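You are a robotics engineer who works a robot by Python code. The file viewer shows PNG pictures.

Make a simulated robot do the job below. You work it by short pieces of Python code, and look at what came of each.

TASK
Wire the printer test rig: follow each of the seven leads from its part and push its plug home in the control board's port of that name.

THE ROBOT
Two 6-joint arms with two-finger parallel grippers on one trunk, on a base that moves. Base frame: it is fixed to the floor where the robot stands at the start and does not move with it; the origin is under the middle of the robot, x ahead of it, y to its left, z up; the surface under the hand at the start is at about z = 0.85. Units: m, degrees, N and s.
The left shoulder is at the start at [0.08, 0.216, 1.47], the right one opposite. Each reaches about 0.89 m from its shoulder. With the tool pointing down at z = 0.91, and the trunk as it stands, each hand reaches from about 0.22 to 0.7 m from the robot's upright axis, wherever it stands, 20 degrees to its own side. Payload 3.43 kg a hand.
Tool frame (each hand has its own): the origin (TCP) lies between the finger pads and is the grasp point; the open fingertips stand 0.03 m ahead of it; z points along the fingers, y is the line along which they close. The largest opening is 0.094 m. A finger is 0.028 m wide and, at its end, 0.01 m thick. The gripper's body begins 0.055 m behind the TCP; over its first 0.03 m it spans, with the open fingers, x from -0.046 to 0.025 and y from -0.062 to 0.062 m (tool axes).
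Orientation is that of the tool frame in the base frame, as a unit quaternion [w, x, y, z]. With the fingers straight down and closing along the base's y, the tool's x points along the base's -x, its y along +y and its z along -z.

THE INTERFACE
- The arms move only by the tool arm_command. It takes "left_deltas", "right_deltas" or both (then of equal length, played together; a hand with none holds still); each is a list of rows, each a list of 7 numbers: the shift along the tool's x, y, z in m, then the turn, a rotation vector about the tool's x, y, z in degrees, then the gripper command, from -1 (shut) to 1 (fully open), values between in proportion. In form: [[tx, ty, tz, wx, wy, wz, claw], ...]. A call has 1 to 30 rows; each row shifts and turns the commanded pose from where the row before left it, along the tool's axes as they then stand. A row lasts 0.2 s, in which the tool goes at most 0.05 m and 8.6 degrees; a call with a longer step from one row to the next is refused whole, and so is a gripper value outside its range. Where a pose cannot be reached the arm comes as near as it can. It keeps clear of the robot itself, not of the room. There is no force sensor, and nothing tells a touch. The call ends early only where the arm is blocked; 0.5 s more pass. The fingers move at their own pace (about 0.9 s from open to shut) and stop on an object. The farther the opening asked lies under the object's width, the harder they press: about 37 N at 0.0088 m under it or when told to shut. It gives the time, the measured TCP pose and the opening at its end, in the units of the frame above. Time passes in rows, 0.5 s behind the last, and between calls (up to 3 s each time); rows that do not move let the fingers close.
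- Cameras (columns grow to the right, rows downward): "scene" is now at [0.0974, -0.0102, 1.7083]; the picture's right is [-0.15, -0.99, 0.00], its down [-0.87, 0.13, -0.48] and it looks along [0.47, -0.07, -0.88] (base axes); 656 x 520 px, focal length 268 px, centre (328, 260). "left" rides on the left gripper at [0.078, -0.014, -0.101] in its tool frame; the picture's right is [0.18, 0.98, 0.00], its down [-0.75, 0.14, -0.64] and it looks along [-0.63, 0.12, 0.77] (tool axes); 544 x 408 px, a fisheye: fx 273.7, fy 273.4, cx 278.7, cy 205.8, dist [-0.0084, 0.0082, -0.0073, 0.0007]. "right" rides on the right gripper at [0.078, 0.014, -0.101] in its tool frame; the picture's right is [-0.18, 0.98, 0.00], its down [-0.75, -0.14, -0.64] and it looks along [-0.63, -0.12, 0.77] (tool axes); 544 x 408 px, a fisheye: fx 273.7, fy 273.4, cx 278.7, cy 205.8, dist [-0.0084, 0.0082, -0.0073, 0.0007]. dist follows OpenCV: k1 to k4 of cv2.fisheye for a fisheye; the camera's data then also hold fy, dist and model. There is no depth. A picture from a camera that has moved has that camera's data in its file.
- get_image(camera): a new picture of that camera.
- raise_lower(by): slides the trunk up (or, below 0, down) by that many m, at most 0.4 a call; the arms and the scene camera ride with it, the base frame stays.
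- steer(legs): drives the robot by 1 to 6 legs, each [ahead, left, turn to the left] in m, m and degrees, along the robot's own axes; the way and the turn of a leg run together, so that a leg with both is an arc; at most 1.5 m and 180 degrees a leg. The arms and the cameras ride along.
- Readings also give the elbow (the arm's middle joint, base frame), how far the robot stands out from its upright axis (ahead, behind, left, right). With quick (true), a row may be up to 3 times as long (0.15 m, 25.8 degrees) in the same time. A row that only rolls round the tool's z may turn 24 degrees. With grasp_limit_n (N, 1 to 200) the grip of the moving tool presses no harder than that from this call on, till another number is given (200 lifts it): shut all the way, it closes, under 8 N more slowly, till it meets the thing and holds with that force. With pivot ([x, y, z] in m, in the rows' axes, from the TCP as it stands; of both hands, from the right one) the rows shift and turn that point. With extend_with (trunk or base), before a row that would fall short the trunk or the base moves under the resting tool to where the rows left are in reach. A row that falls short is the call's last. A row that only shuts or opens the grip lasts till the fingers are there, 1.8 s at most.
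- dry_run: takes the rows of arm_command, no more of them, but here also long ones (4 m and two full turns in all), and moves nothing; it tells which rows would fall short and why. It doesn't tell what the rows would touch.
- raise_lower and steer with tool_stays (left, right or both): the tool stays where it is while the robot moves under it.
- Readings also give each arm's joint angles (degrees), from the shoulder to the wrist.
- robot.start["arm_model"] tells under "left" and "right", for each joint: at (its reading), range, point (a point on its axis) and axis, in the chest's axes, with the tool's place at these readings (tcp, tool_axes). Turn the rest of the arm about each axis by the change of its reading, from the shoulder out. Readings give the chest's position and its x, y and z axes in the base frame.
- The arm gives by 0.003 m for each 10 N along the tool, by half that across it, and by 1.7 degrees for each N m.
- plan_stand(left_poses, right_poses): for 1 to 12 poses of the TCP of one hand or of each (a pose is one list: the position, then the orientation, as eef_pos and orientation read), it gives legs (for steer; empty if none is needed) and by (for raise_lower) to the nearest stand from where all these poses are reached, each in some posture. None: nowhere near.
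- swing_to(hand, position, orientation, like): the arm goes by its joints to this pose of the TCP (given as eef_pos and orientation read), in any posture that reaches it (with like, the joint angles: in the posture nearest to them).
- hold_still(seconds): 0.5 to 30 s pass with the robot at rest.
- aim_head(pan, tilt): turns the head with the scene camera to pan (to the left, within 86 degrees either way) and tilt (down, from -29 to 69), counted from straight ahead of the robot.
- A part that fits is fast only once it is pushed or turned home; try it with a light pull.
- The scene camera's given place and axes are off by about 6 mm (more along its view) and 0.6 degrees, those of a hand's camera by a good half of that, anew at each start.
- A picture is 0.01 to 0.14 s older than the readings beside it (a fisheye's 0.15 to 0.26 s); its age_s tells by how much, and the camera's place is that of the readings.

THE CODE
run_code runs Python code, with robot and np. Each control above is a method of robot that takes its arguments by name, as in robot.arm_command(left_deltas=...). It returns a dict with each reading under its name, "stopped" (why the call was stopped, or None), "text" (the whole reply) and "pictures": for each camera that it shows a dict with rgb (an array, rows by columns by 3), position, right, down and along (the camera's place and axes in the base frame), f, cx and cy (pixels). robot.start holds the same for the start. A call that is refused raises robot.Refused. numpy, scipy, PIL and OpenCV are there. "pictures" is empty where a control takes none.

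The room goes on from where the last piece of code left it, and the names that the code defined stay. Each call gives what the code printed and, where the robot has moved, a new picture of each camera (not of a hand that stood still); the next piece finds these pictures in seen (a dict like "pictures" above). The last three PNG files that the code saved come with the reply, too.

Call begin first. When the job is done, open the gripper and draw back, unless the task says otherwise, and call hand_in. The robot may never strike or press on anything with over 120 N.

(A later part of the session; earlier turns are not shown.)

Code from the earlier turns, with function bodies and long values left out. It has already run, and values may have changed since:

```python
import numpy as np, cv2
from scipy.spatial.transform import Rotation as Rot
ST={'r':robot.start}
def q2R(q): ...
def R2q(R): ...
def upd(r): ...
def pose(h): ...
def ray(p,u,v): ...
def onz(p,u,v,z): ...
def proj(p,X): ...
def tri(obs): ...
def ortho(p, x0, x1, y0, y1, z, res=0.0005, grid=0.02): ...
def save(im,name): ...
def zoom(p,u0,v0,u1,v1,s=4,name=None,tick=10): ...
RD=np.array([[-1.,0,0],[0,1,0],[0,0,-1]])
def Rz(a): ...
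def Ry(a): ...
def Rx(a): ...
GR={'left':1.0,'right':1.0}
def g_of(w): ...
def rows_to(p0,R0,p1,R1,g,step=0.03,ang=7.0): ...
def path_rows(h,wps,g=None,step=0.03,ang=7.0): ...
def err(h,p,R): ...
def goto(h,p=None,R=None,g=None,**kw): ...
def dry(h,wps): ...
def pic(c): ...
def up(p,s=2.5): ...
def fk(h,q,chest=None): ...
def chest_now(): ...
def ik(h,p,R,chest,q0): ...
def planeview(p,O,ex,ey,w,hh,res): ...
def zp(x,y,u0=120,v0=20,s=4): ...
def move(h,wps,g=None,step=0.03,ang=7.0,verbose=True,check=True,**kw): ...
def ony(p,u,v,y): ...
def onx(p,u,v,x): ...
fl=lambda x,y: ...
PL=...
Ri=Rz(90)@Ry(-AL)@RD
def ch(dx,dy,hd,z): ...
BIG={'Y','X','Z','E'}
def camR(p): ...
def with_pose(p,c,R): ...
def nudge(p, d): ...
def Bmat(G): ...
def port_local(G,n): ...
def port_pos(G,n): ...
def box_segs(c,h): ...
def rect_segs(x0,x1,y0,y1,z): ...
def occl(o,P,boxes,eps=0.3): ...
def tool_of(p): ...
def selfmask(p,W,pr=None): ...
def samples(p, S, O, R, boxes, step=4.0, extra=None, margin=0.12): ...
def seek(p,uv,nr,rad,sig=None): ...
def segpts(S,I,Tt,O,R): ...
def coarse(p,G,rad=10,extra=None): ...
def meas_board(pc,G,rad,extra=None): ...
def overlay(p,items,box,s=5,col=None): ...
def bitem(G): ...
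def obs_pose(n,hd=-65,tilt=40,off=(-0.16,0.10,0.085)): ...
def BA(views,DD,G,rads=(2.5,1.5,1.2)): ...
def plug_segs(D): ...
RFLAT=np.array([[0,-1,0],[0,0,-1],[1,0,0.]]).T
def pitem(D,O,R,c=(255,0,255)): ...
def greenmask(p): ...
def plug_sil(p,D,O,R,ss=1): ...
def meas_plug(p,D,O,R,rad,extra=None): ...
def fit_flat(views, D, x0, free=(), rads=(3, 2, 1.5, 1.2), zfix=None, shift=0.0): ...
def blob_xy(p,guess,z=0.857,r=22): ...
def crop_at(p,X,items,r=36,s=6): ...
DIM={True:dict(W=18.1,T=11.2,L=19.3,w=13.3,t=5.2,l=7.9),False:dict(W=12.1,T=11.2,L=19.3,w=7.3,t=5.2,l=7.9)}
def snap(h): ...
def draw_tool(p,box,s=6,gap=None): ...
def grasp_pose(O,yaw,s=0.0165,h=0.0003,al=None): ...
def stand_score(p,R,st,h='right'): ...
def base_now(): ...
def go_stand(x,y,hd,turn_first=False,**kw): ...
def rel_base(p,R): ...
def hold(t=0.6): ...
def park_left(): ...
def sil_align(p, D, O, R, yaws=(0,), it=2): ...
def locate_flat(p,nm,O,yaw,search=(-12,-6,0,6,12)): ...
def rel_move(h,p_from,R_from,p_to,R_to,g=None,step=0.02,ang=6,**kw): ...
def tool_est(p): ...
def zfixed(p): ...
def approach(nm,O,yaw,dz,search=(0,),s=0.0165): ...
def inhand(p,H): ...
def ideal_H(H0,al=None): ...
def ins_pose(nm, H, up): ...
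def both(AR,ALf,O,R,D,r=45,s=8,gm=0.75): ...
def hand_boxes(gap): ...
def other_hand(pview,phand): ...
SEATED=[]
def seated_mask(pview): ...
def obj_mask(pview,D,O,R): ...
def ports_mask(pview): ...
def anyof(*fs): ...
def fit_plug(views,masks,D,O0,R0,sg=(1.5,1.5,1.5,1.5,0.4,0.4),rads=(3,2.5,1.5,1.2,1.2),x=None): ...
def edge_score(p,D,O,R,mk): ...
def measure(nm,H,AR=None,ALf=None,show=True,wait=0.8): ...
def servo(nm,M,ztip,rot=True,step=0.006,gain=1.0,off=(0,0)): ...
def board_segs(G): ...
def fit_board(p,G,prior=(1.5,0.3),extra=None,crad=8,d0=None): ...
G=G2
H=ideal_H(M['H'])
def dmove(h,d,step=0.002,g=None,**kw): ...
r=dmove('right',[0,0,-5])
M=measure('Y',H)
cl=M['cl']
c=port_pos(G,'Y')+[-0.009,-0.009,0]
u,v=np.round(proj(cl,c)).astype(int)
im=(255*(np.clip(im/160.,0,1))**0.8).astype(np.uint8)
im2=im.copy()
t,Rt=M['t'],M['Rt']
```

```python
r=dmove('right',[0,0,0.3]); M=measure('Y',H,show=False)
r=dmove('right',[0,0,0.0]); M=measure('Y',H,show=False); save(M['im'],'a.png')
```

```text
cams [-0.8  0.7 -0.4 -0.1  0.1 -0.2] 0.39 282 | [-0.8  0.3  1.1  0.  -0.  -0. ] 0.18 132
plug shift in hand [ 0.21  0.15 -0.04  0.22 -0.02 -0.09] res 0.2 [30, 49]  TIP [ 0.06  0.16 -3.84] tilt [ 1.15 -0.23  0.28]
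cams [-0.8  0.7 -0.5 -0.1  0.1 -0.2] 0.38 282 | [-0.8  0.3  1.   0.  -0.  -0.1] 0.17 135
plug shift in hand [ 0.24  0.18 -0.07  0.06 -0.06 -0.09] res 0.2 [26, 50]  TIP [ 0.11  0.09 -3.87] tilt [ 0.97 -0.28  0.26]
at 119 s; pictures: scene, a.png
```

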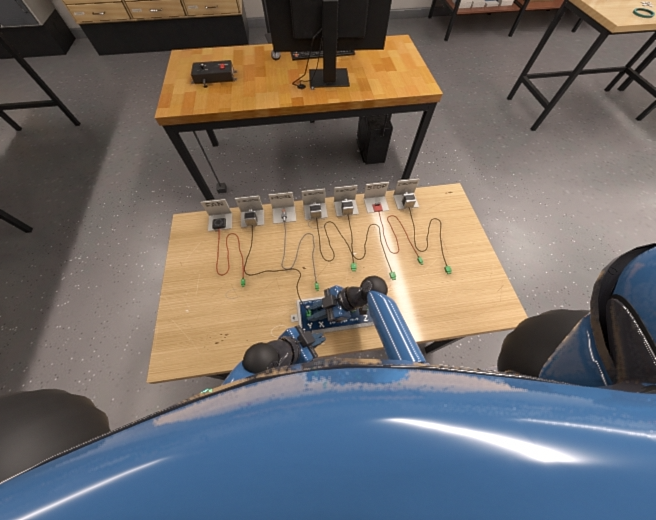

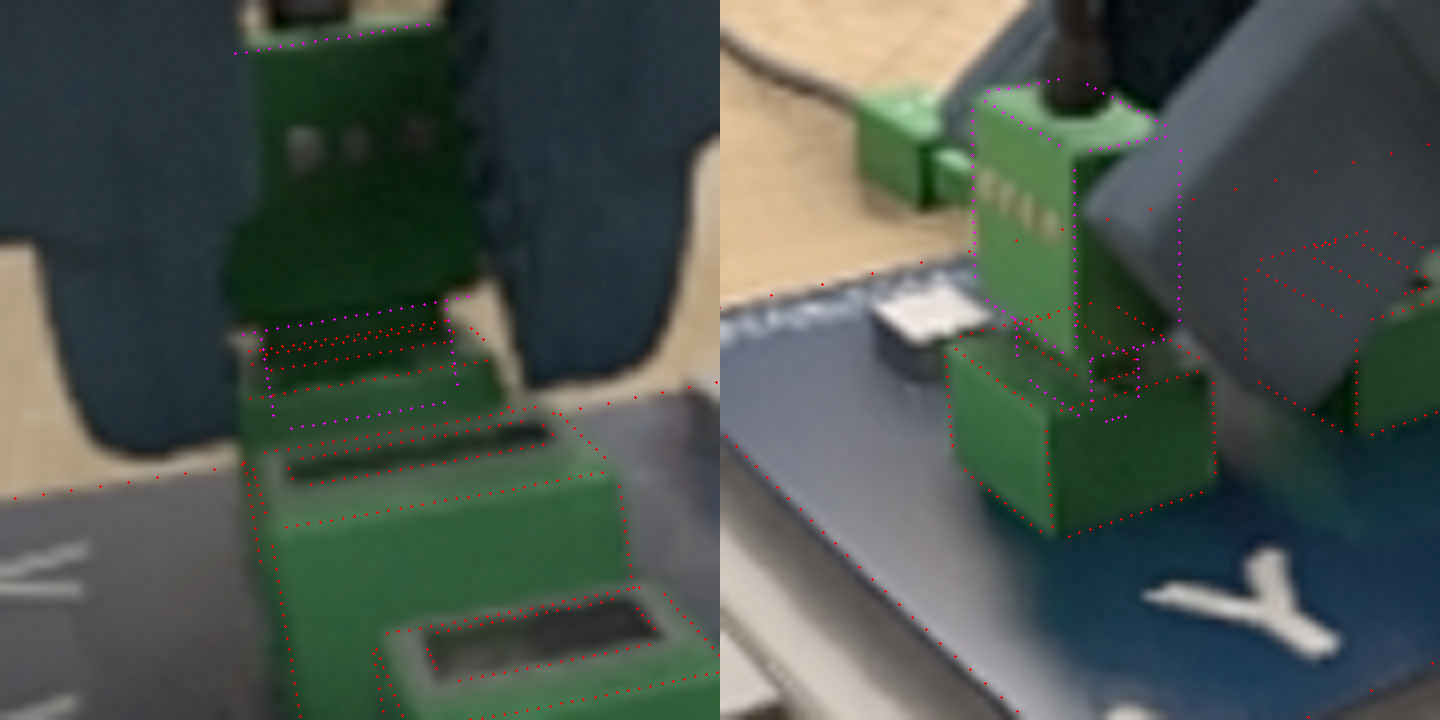

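```python
def tinfo(M): print('tool',(M['t']*1000).round(1),np.degrees(Rot.from_matrix(M['Rt']@Ri.T).as_rotvec()).round(2),ST['r']['right_joint angles'])
tinfo(M)
r=dmove('right',[0,0,1.5]); M=measure('Y',H,show=False); tinfo(M); print(r['text'][:600])
```

```text
tool [343.5 -14.2 903.3] [ 0.91 -0.21  0.12] [-9.0, -12.7, 0.0, 95.4, 51.4, -78.3, -90.2]
cams [ 0.3  1.1 -2.2 -0.   0.2 -0.1] 0.37 281 | [-0.7  0.1  1.5  0.  -0.   0. ] 0.19 135
plug shift in hand [ 0.21  0.03 -0.09 -0.17 -0.1  -0.12] res 0.19 [28, 48]  TIP [ 0.01  0.04 -3.92] tilt [ 0.65 -0.31  0.35]
tool [343.5 -14.  903.3] [ 0.82 -0.21  0.24] [-9.0, -12.6, 0.0, 95.4, 51.2, -78.3, -90.1]
time: 118.9
left_eef_pos: [0.2521, 0.0016, 0.9355]
left_orientation: [0.29, 0.503, 0.793, -0.182]
left_finger_gap: 0.0024
left_joint angles: [-39.8, -32.8, 0.0, 120.0, 20.3, -51.6, -32.8]
left_elbow: [-0.0451, 0.3189, 1.1451]
right_eef_pos: [0.3444, -0.0124, 0.9012]
right_orientation: [-0.304, 0.64, -0.638, -0.302]
right_finger_gap: 0.0181
right_joint angles: [-9.0, -12.7, 0.0, 95.4, 51.3, -78.3, -90.1]
right_elbow: [0.0426, -0.2213, 1.1061]
right joints allow a turn about the tool's z of: [260.0, -80.0]
trunk travel left (down, up): [-0.801, 0.039]
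robot x, y, heading: [-0.0017, 0.0005, 0.3]
at 120 s; pictures: scene
```

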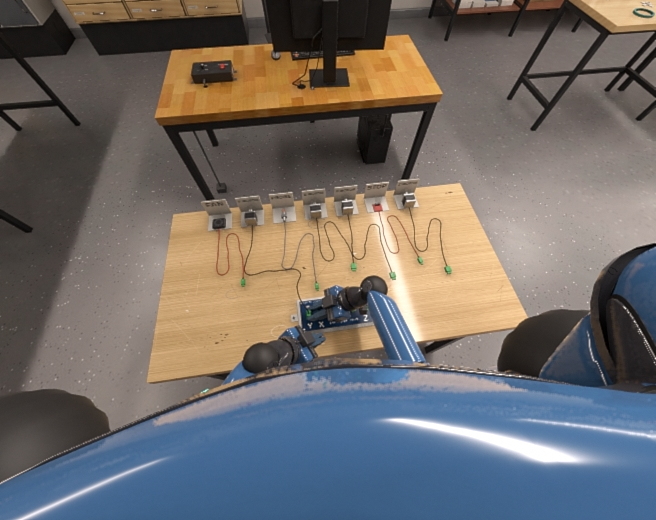

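```python
for dz in (4,2.5,1.5):
    r=dmove('right',[0,0,dz]); M=measure('Y',H,show=False); tinfo(M)
    if M['tip'][2]>-3.4: break
save(M['im'],'a.png')
```

```text
cams [-0.1  0.4 -0.5 -0.1  0.1 -0.1] 0.36 270 | [-0.8  0.4  1.   0.  -0.  -0.1] 0.17 133
plug shift in hand [ 0.22  0.14 -0.03  0.23  0.03  0.02] res 0.19 [32, 48]  TIP [-0.04  0.27 -3.95] tilt [ 0.59 -0.2   0.49]
tool [343.5 -13.7 903.4] [ 0.36 -0.24  0.25] [-9.3, -12.8, 0.0, 95.9, 50.7, -78.3, -89.5]
cams [-0.4 -0.1 -1.3 -0.   0.1 -0.1] 0.38 281 | [ 0.   0.7  1.  -0.1 -0.1 -0. ] 0.18 130
plug shift in hand [ 0.16  0.05 -0.14 -0.29  0.06 -0.06] res 0.2 [27, 51]  TIP [-0.04 -0.03 -4.06] tilt [-0.37 -0.09  0.3 ]
tool [343.5 -13.6 903.6] [-0.08 -0.15  0.14] [-9.6, -12.9, 0.0, 96.2, 50.2, -78.2, -89.0]
cams [-1.1  0.2 -2.7 -0.   0.1 -0. ] 0.36 281 | [-0.3  0.9  1.1 -0.   0.  -0. ] 0.17 132
plug shift in hand [ 0.23  0.14 -0.11  0.13  0.08  0.09] res 0.15 [24, 47]  TIP [ 0.06  0.2  -4.05] tilt [-0.07 -0.04  0.44]
tool [343.5 -13.5 903.7] [-0.2  -0.12  0.13] [-9.7, -12.9, 0.0, 96.3, 50.0, -78.2, -88.8]
at 124 s; pictures: scene, a.png
```

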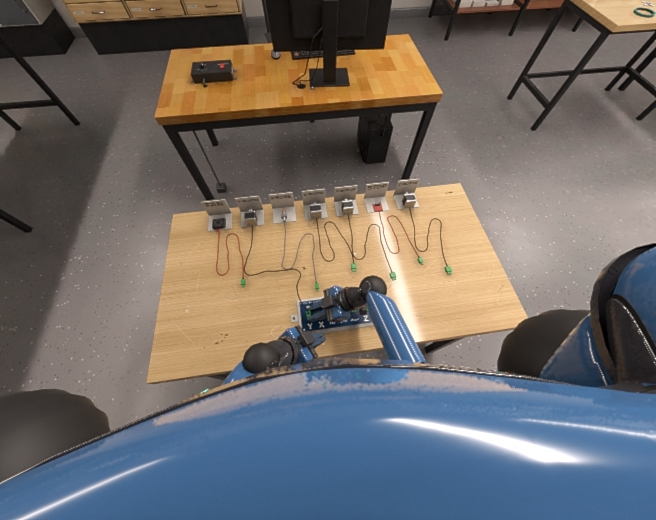

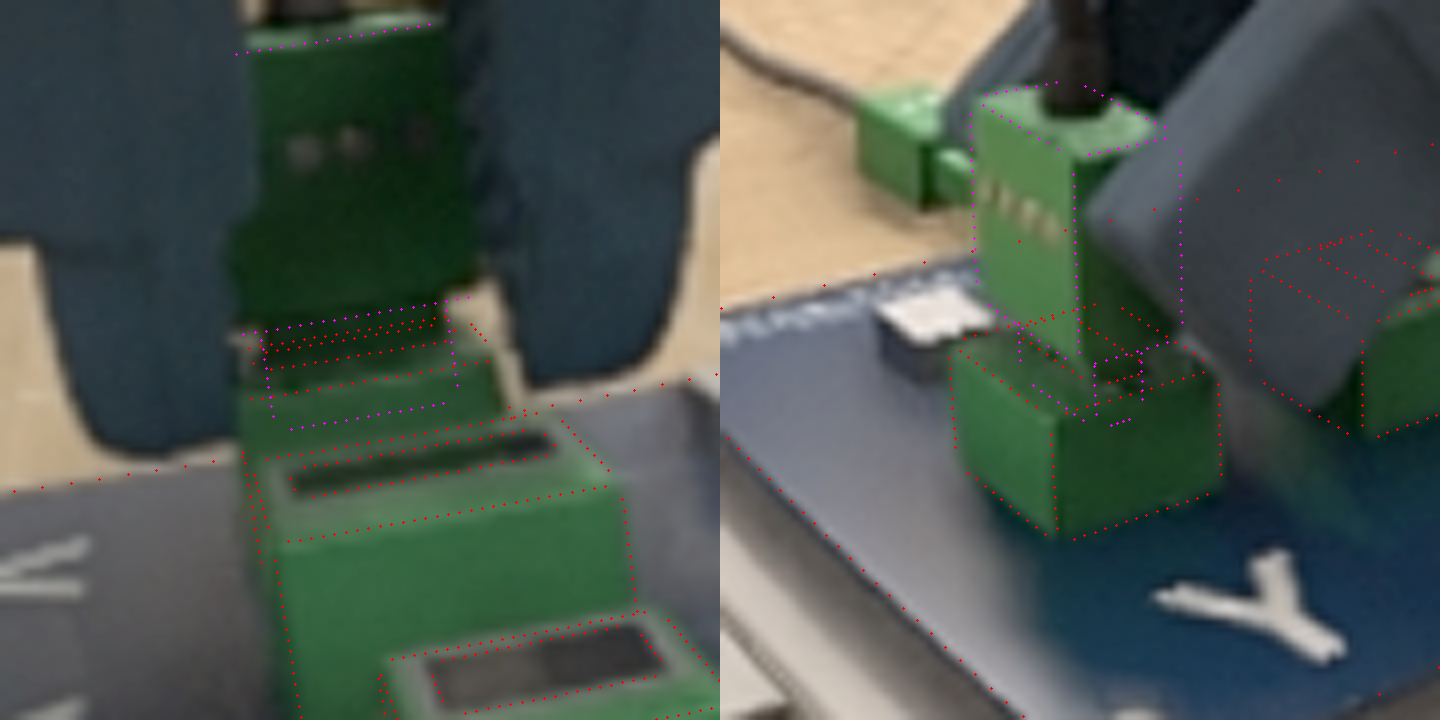

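```python
def grip(h,w,t=0.4,**kw):
    g=-1.0 if w is None else g_of(w); GR[h]=g
    upd(robot.arm_command(**{h+'_deltas':[[0,0,0,0,0,0,g]]},**kw)); hold(max(t,0.5)); return ST['r'][h+'_finger_gap']
print(grip('right',0.0235))
M=measure('Y',H); tinfo(M)
```

```text
0.0236
cams [-1.6  0.5 -0.7 -0.   0.1 -0.1] 0.39 276 | [-0.1  0.9  1.  -0.  -0.  -0. ] 0.16 121
plug shift in hand [ 0.41  0.34  1.26  0.61  0.45 -0.18] res 0.19 [63, 64]  TIP [ 0.02  0.15 -4.01] tilt [0.34 0.36 0.16]
tool [343.4 -13.7 902.4] [-0.27 -0.08  0.11] [-9.6, -13.0, 0.0, 96.2, 50.1, -78.1, -89.0]
at 126 s; pictures: scene, right, a.png
```

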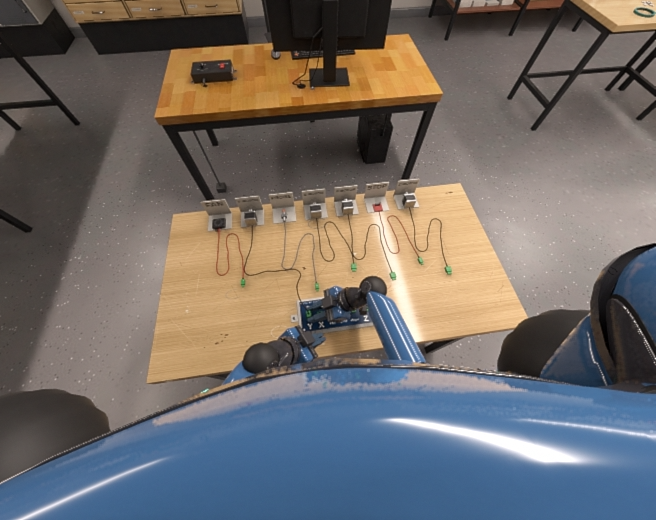

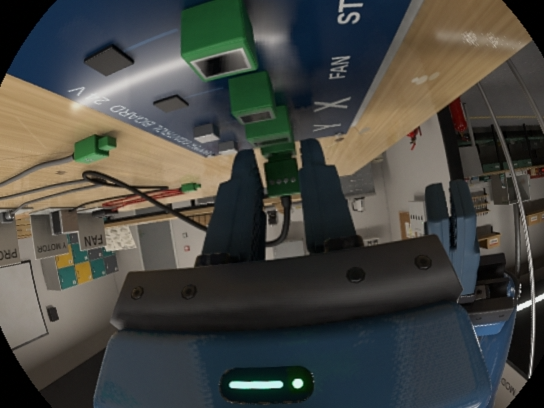

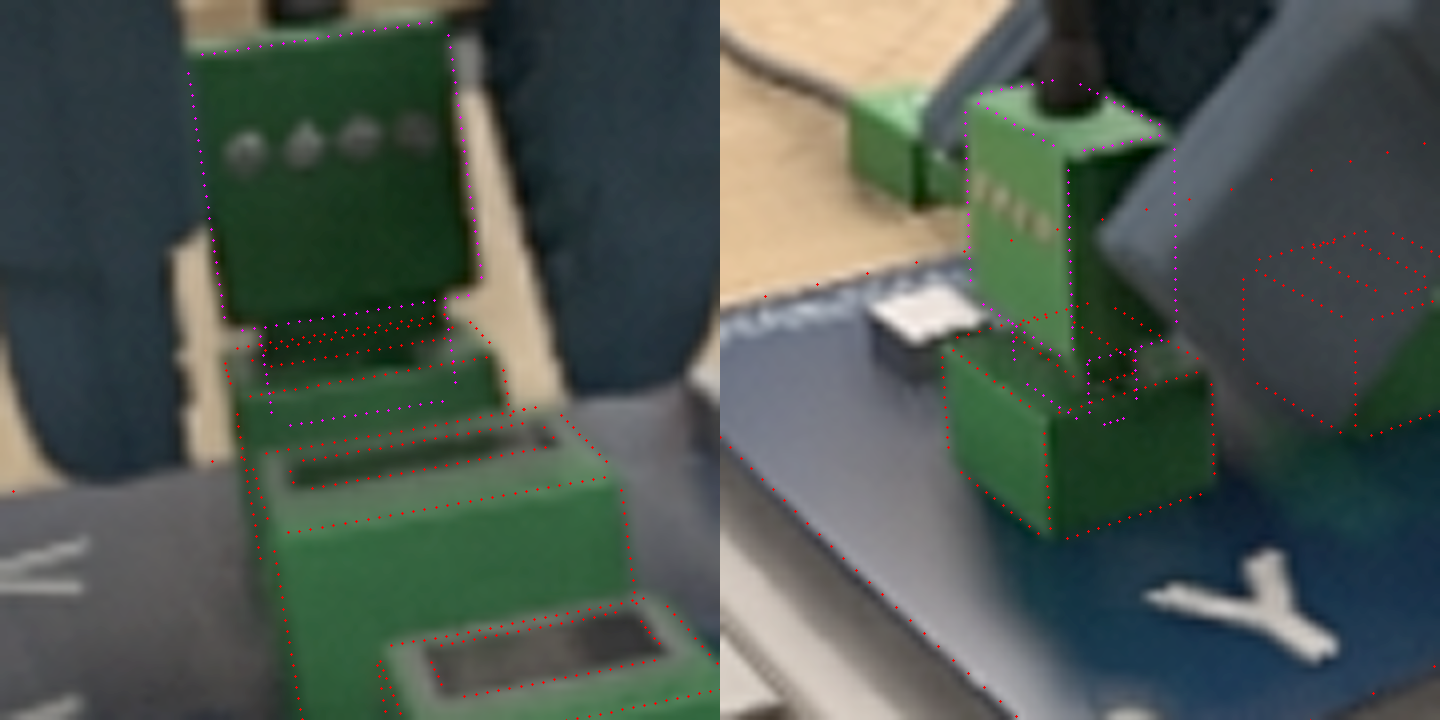

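```python
def H_for(al,s0,xa=-2.0):
    a=np.radians(al)
    return (np.array([xa+s0*np.sin(a),0,30.5+s0*np.cos(a)])/1000,(Ry(90-al)@RD).T@RFLAT)
def regrasp(nm,M,al=35,s0=9.3):
    H2=H_for(al,s0); Rt=Rz(G['yaw'])@H2[1].T; t=M['O']-Rt@H2[0]
    rows=rows_to(M['t'],M['Rt'],t,Rt,GR['right'],0.004,4)
    tx=robot.dry_run(right_deltas=rows)['text']
    if 'every row' not in tx: raise RuntimeError(tx)
    upd(robot.arm_command(right_deltas=rows))
    return H2
H=regrasp('Y',M); M=measure('Y',H); print(M['H'][0]*1000,H[0]*1000)
```

```text
cams [-0.5  0.4 -1.6  0.   0.1  0.1] 0.19 195 | [-0.4  1.1  0.7 -0.   0.  -0.1] 0.15 143
plug shift in hand [ 0.65 -0.51 -0.42 -0.31  0.22 -1.53] res 0.27 [85, 50]  TIP [ 0.11 -0.04 -3.9 ] tilt [-0.48  0.26 -1.33]
[ 3.98945181 -0.65410892 38.17394975] [ 3.33426086  0.         38.11811401]
at 128 s; pictures: scene, right, a.png
```

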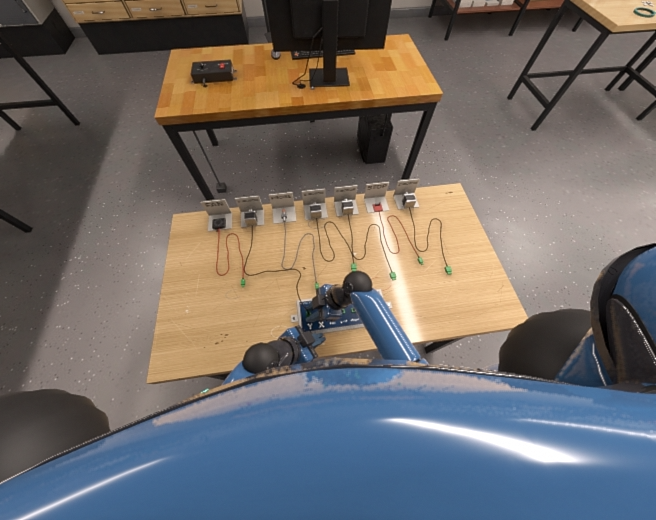

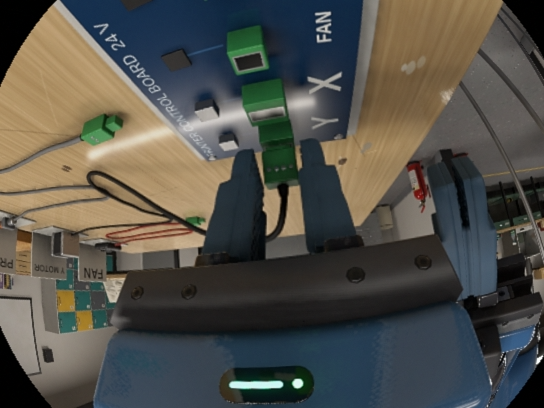

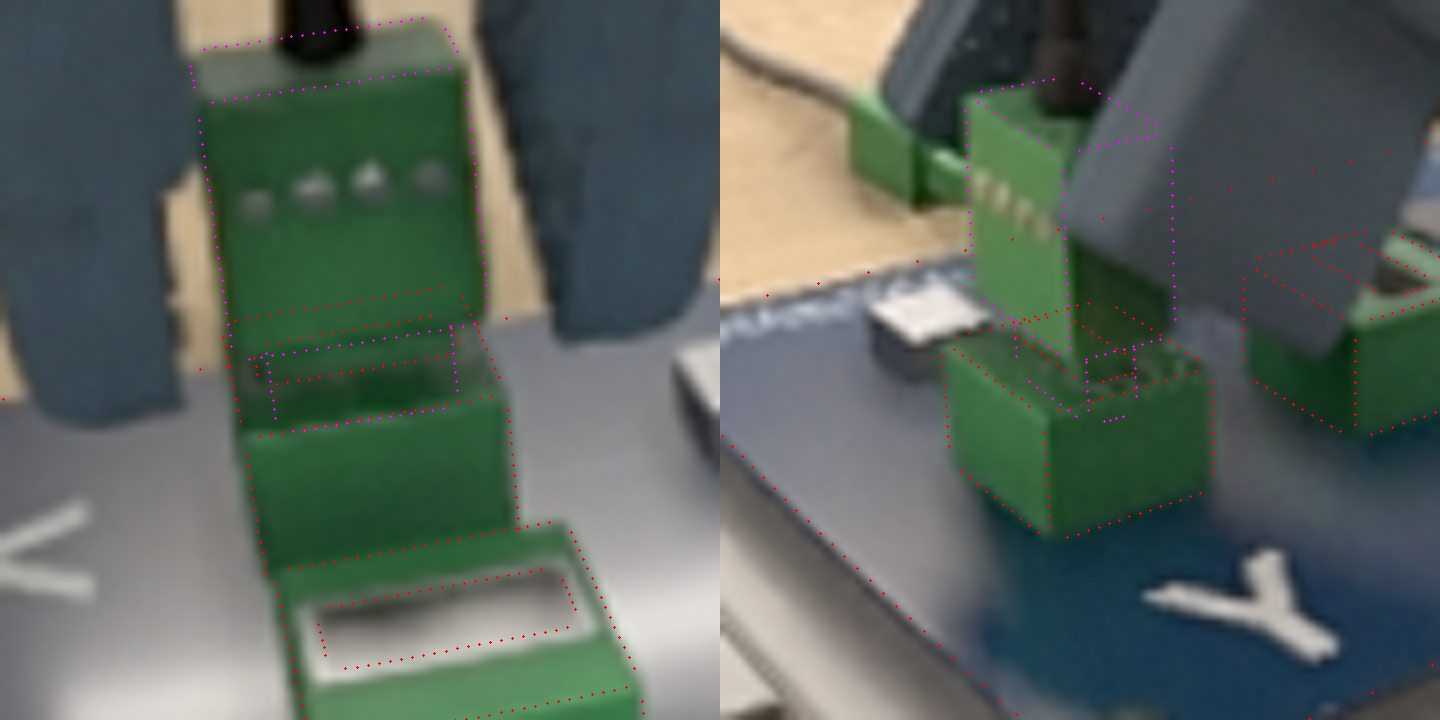

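```python
H=ideal_H(M['H'],35)
dmove('right',[0.4,0,0])
print(grip('right',None))
def pinfo(nm,M):
    e=[(M['Rt'].T@(port_pos(G,nm)+[0,-(G['hb'] if nm in BIG else G['hs'])/1000,0]-M['t'])*1000)[2]]
    print('   tool z %.1f'%(M['t'][2]*1000),'tool tilt',np.degrees(Rot.from_matrix(M['Rt']@(Rz(G['yaw'])@H[1].T).T).as_rotvec()).round(2),'port edge at tool z %.1f'%e[0])
M=measure('Y',H,show=False); pinfo('Y',M)
dmove('right',[0,0,-5]); M=measure('Y',H,show=False); pinfo('Y',M); save(M['im'],'a.png')
dmove('right',[0,0,-3]); M=measure('Y',H,show=False); pinfo('Y',M); save(M['im'],'b.png')
```

```text
0.0178
cams [-0.5  0.3 -1.6  0.   0.   0.1] 0.19 193 | [-0.7  1.   0.7 -0.   0.1 -0.1] 0.15 152
plug shift in hand [ 0.61  0.07  0.38 -0.34 -0.   -0.25] res 0.2 [42, 36]  TIP [ 0.24 -0.01 -3.82] tilt [-0.52  0.05 -0.1 ]
   tool z 912.9 tool tilt [-0.18  0.06  0.15] port edge at tool z 36.0
cams [ 0.   0.2 -1.9  0.1 -0.1 -0.1] 0.2 198 | [-0.3  0.8  0.9 -0.1 -0.  -0. ] 0.16 147
plug shift in hand [ 0.17 -0.01  0.44 -0.34 -0.05 -0.24] res 0.14 [33, 31]  TIP [-0.21 -0.07 -6.05] tilt [-0.25 -0.07 -0.05]
   tool z 910.5 tool tilt [ 0.1  -0.02  0.18] port edge at tool z 34.0
cams [-0.  -0.4 -0.6  0.1  0.  -0.1] 0.22 193 | [-0.5  0.9  1.  -0.   0.  -0. ] 0.15 150
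plug shift in hand [-0.1   0.17  0.54 -0.25 -0.11 -0.22] res 0.19 [35, 35]  TIP [-0.49  0.14 -7.08] tilt [-0.05 -0.13  0.01]
   tool z 909.3 tool tilt [ 0.2  -0.02  0.24] port edge at tool z 33.1
at 134 s; pictures: scene, right, a.png, b.png
```

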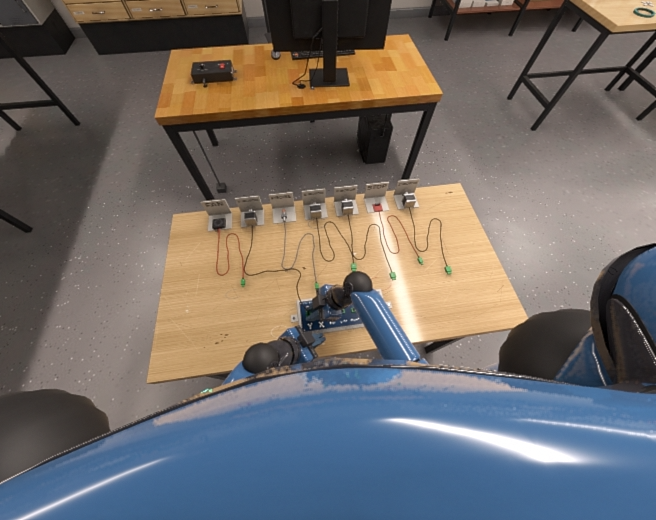

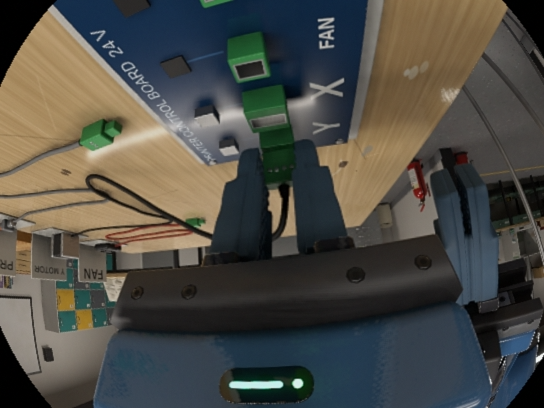

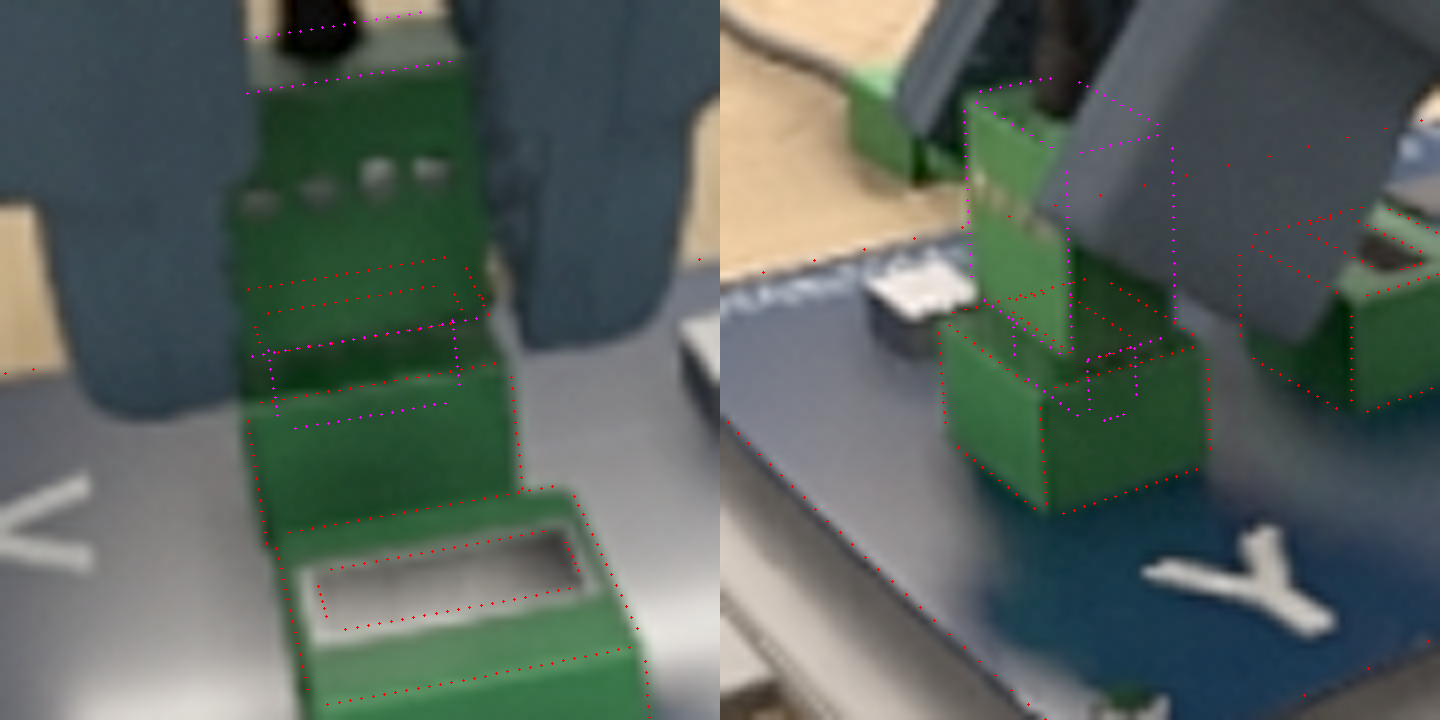

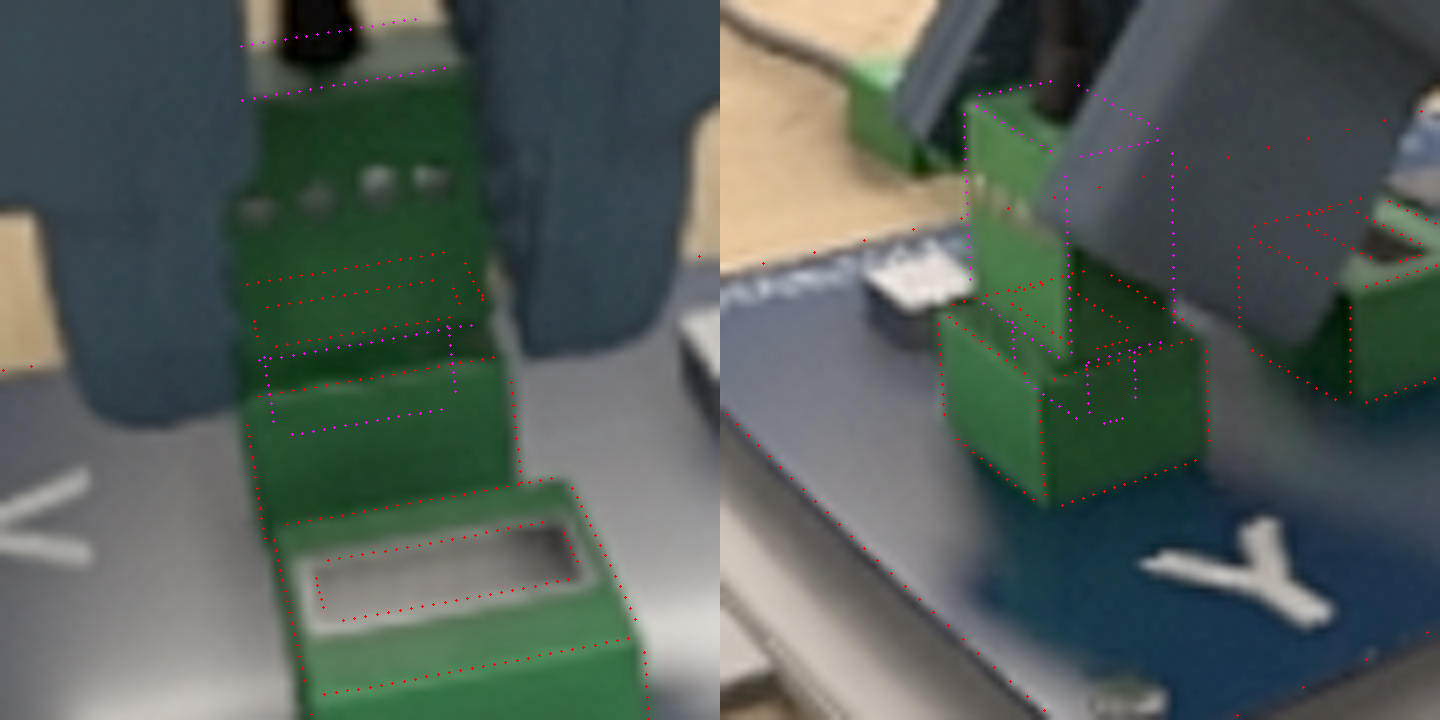

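```python
dmove('right',[0,0,-2]); M=measure('Y',H,show=False); pinfo('Y',M)
dmove('right',[0,0,-2]); M=measure('Y',H,show=False); pinfo('Y',M); save(M['im'],'b.png')
```

```text
cams [-0.5 -0.4 -0.3  0.1  0.  -0.1] 0.24 192 | [-0.1  0.9  0.6 -0.  -0.   0. ] 0.15 145
plug shift in hand [ 0.29  0.01  0.56 -0.42 -0.09 -0.19] res 0.18 [37, 34]  TIP [-0.05  0.01 -7.23] tilt [0.05 0.04 0.2 ]
   tool z 909.1 tool tilt [0.47 0.13 0.39] port edge at tool z 32.9
cams [-0.3 -0.3 -1.4  0.1  0.  -0. ] 0.2 187 | [ 0.1  0.9  0.8 -0.  -0.   0.1] 0.15 146
plug shift in hand [ 0.07  0.14  0.54 -0.4  -0.1  -0.12] res 0.17 [34, 35]  TIP [-0.27  0.13 -7.28] tilt [ 0.22 -0.16  0.21]
   tool z 909.0 tool tilt [ 0.62 -0.06  0.33] port edge at tool z 32.9
at 136 s; pictures: scene, b.png
```

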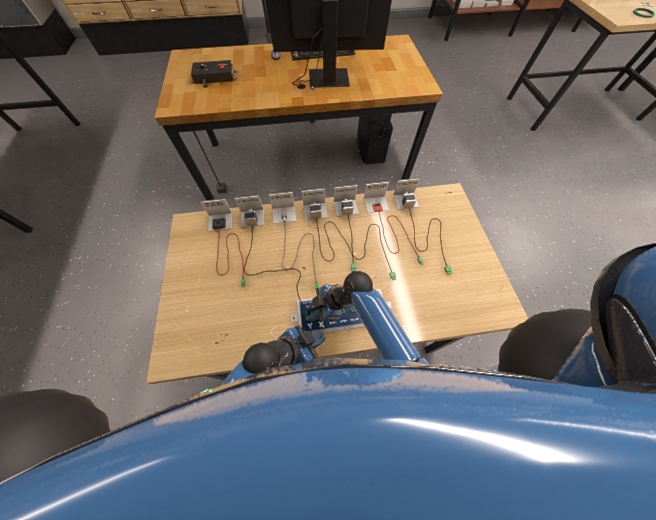

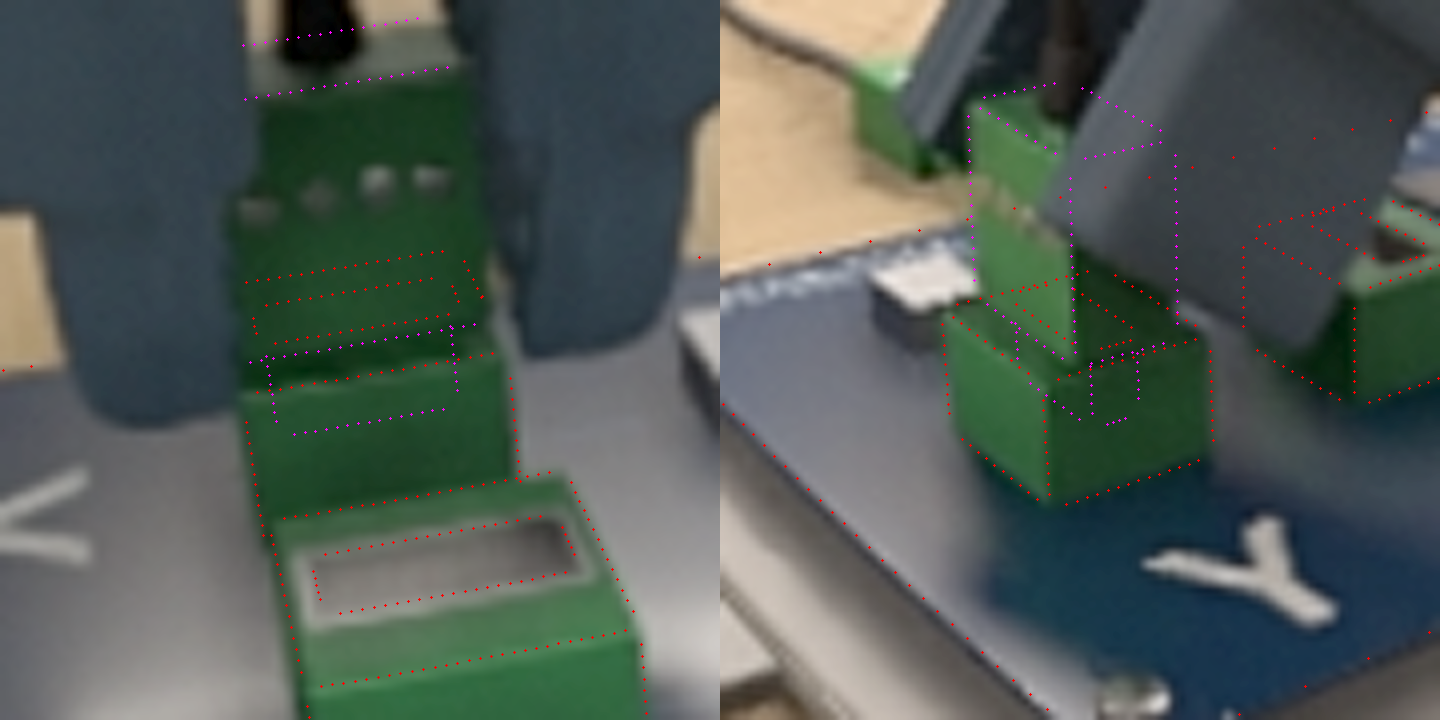

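```python
dmove('right',[0,0,8]); M=measure('Y',H,show=False); pinfo('Y',M)
dmove('right',[0,0,1.5]); M=measure('Y',H,show=False); pinfo('Y',M)
dmove('right',[0,0,1.5]); M=measure('Y',H,show=False); pinfo('Y',M); save(M['im'],'b.png')
```

```text
cams [ 0.4  0.4 -1.1  0.2  0.  -0.1] 0.2 188 | [-0.1  0.   0.9 -0.  -0.   0. ] 0.16 150
plug shift in hand [ 0.15 -0.01  0.56 -0.34 -0.04 -0.36] res 0.23 [35, 33]  TIP [-0.19 -0.08 -7.2 ] tilt [-0.34  0.09 -0.17]
   tool z 909.3 tool tilt [-0.    0.13  0.19] port edge at tool z 33.0
cams [-0.6  0.7 -1.7 -0.  -0.  -0. ] 0.22 186 | [-0.2 -0.1  1.  -0.1 -0.   0.1] 0.15 143
plug shift in hand [-0.1   0.15  0.55 -0.06 -0.13 -0.32] res 0.22 [35, 35]  TIP [-0.43  0.08 -7.16] tilt [-0.25  0.14 -0.1 ]
   tool z 909.4 tool tilt [-0.19  0.27  0.22] port edge at tool z 33.1
cams [ 0.7 -0.8 -0.5  0.   0.  -0. ] 0.24 193 | [-0.1 -0.1  1.  -0.1 -0.   0.1] 0.12 147
plug shift in hand [ 0.36 -0.07  0.62 -0.68 -0.04 -0.05] res 0.17 [36, 32]  TIP [ 0.12 -0.18 -6.96] tilt [-1.18  0.32  0.26]
   tool z 909.6 tool tilt [-0.5   0.36  0.31] port edge at tool z 33.2
at 141 s; pictures: scene, b.png
```

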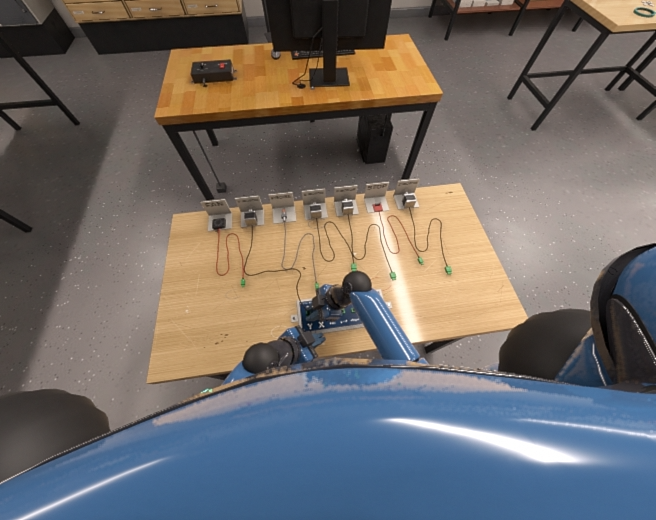

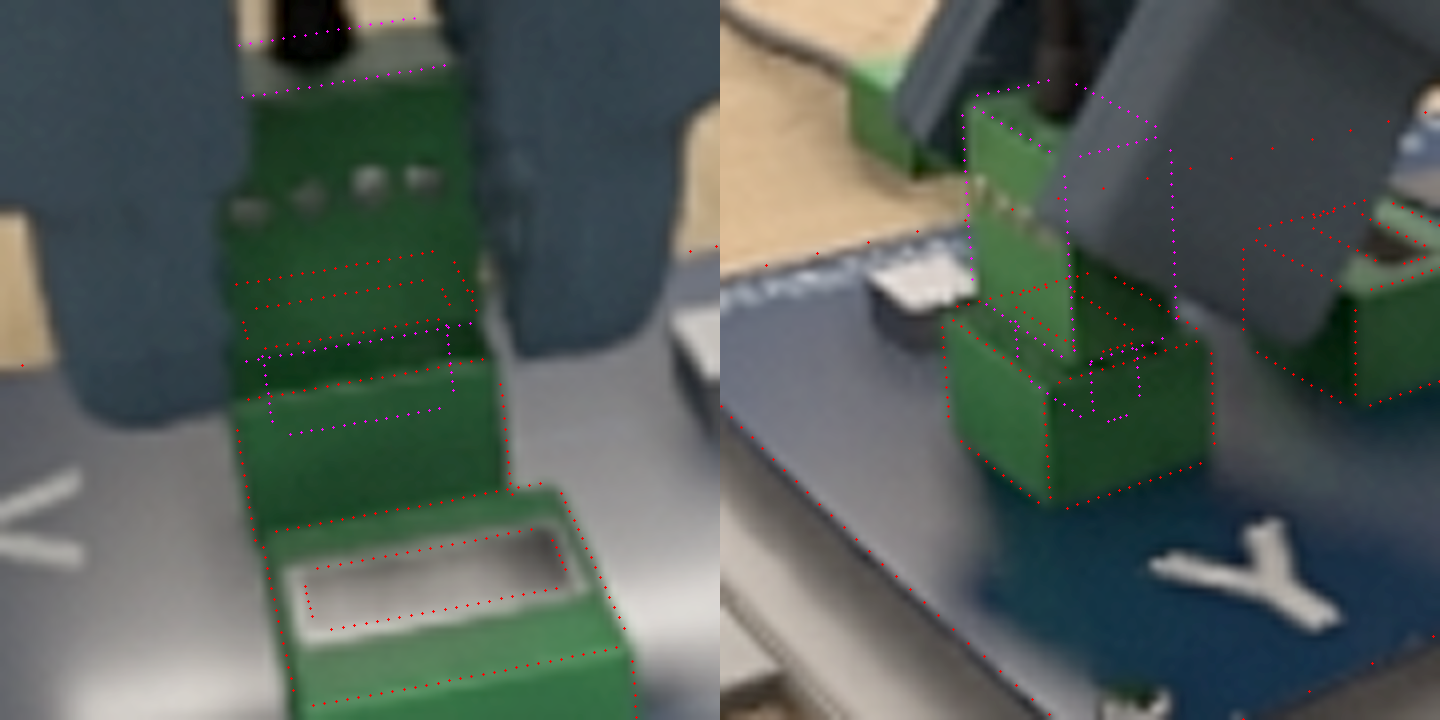

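```python
dmove('right',[0,0,-10]); M=measure('Y',H,show=False); pinfo('Y',M)
dmove('right',[0,0,6.5]); print(grip('right',0.028))
M=measure('Y',H,show=False); pinfo('Y',M)
upd(robot.arm_command(right_deltas=[[0,0,-0.01,0,0,0,GR['right']]]*5))
hold(); AR=snap('right'); ALf=snap('left')
def seat_check(nm,views,r=30,s=12):
    D=DIM[nm in BIG]; O0=port_pos(G,nm)+[0,0,0.0007]; R0=Rz(G['yaw']); cs=[];mks=[]
    for p in views:
        oth=[other_hand(p,q) for q in views if q['h']!=p['h']]
        c,d,e,n=fit_board(p,G,(1.5,0.2),anyof(seated_mask(p),obj_mask(p,D,O0,R0),*oth),crad=7); cs.append(c); mks.append(anyof(ports_mask(c),*oth))
    O,R,x,e,n=fit_plug(cs,mks,D,O0,R0,sg=(0.5,0.5,2,1.5,1.5,1.5),rads=(2,1.5,1.2,1.2))
    print(nm,'shoulder over port',((O-port_pos(G,nm))*1000).round(2),'tilt',x[3:].round(1),'res',round(e,2),n)
    ims=[crop_at(c,O+[0,0,0.004],[],r,s)[::-1,::-1] for c in cs]
    return (255*(np.hstack(ims)/255.)**0.7).astype(np.uint8)
save(seat_check('Y',[AR,ALf]),'a.png')
SEATED.append('Y')
```

```text
cams [-0.1  1.2 -2.8  0.   0.1  0.1] 0.22 188 | [-0.2  0.4  0.5 -0.  -0.1  0. ] 0.15 146
plug shift in hand [ 0.24 -0.06  0.6  -0.59 -0.05 -0.17] res 0.18 [36, 31]  TIP [ 0.06 -0.06 -7.21] tilt [-0.26  0.09  0.28]
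   tool z 909.1 tool tilt [0.34 0.15 0.45] port edge at tool z 32.9
0.0277
cams [-0.2  0.3 -0.6  0.1 -0.   0. ] 0.25 191 | [ 0.4  0.4 -0.1 -0.   0.1  0.1] 0.14 141
plug shift in hand [-0.81 -0.88  1.64  0.04 -0.24 -0.12] res 0.28 [69, 41]  TIP [ 0.28 -0.11 -7.38] tilt [-0.4   0.06 -0.04]
   tool z 908.2 tool tilt [-0.44  0.3   0.08] port edge at tool z 31.6
Y shoulder over port [0.03 0.3  0.47] tilt [ 0.5  0.5 -1. ] res 0.3 [58, 71]
at 148 s; pictures: scene, right, a.png
```

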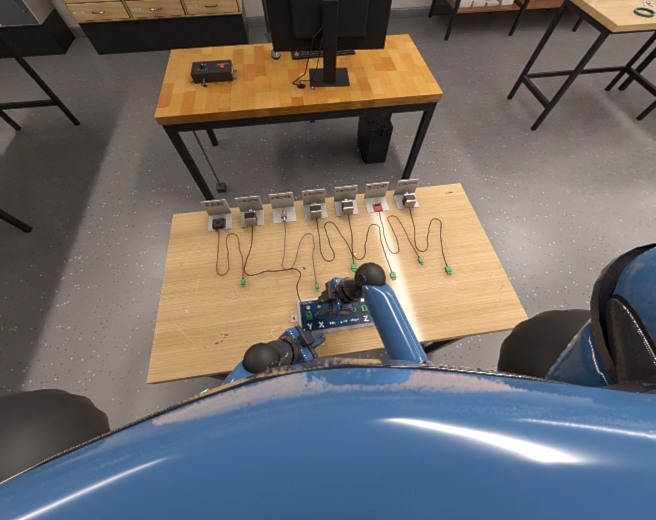

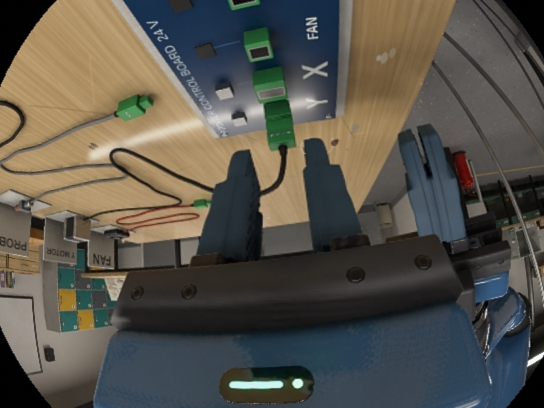

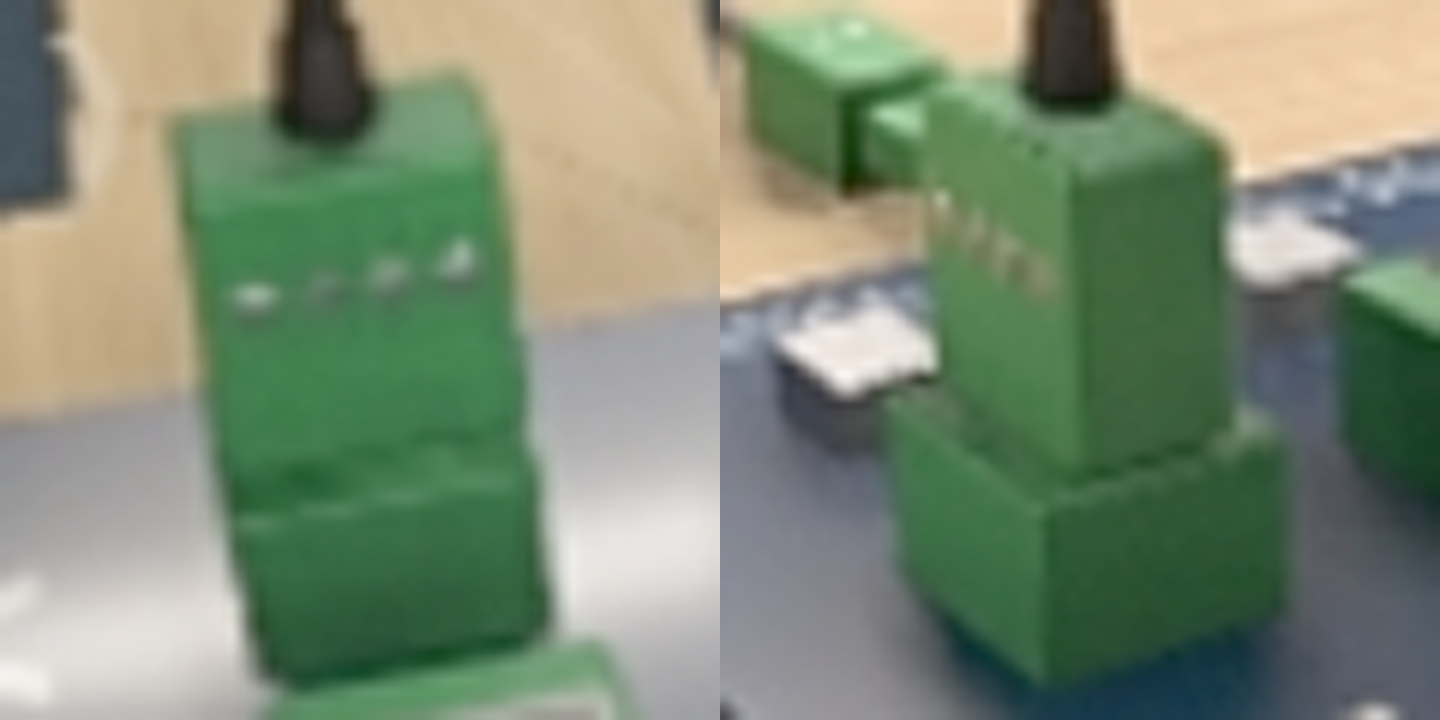

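```python
for nm,yaw in (('X',0),('STOP',3),('PROBE',1),('Z',0),('E',-7)):
    p,R=grasp_pose([PL[nm][0]-0.011,PL[nm][1]],yaw); res=[]
    for dx in(-0.04,0,0.04,0.08):
        for dy in(0,-0.1):
            for z in(1.47,1.50):
                sc,q=stand_score(p,R,(dx,dy,0,z)); res.append((round(float(sc),1),(dx,dy,0,z),q.tolist()))
    for r_ in sorted(res,key=lambda t:-t[0])[:3]: print(nm,r_)
    print('   here',[r_ for r_ in res if r_[1]==(0,0,0,1.47)])
```

```text
X (-3.4, (0.04, -0.1, 0, 1.47), [-2.7, 23.9, 0.0, 51.1, 1.9, -115.0, 2.9])
X (-5.3, (0, -0.1, 0, 1.5), [-2.5, 42.4, 0.0, 12.5, 1.6, -93.5, 2.1])
X (-7.5, (0.04, 0, 0, 1.5), [9.2, 25.2, 0.0, 50.4, -6.7, -115.0, -9.9])
   here [(-9.2, (0, 0, 0, 1.47), [8.5, 34.1, 0.0, 40.5, -6.1, -115.0, -9.1])]
STOP (-2.2, (0.08, 0, 0, 1.5), [21.1, 42.0, 0.0, 12.5, -15.2, -91.4, -19.4])
STOP (-5.4, (0.08, -0.1, 0, 1.5), [9.9, 24.9, 0.0, 51.2, -9.2, -115.0, -13.9])
STOP (-7.3, (0.08, 0, 0, 1.47), [21.0, 29.3, 0.0, 49.2, -17.1, -115.0, -26.3])
   here [(-27.5, (0, 0, 0, 1.47), [18.3, 47.7, 0.0, 12.5, -13.4, -91.0, -18.5])]
PROBE (1.0, (0.08, -0.1, 0, 1.47), [-34.6, 38.9, 0.0, 25.1, 21.1, -98.4, 30.2])
PROBE (-0.1, (0.08, 0, 0, 1.5), [-24.6, 22.5, 0.0, 55.9, 16.5, -115.0, 25.6])
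PROBE (-3.6, (0.04, 0, 0, 1.5), [-22.8, 42.2, 0.0, 12.5, 13.8, -91.6, 17.6])
   here [(-9.5, (0, 0, 0, 1.47), [-21.1, 46.1, 0.0, 12.5, 12.8, -94.2, 17.2])]
Z (1.7, (0.08, 0, 0, 1.47), [33.1, 33.9, 0.0, 34.6, -21.1, -102.7, -31.4])
Z (-1.8, (0.04, -0.1, 0, 1.5), [21.1, 39.9, 0.0, 16.5, -13.4, -94.4, -17.5])
Z (-4.5, (0.08, 0, 0, 1.5), [33.2, 42.3, 0.0, 12.5, -20.5, -88.7, -26.5])
   here [(-26.6, (0, 0, 0, 1.47), [28.9, 47.6, 0.0, 12.5, -18.0, -89.3, -24.9])]
E (-1.0, (0.08, -0.1, 0, 1.5), [-15.1, 41.9, 0.0, 12.5, 14.0, -91.9, 17.9])
E (-2.4, (0.08, 0, 0, 1.5), [-3.8, 26.3, 0.0, 49.4, 7.7, -115.0, 11.6])
E (-3.1, (0.04, 0, 0, 1.47), [-3.5, 34.5, 0.0, 40.9, 7.5, -115.0, 11.2])
   here [(-20.1, (0, 0, 0, 1.47), [-3.3, 47.1, 0.0, 12.5, 6.6, -94.0, 8.9])]
at 148 s; pictures: none, as the robot has not moved
```

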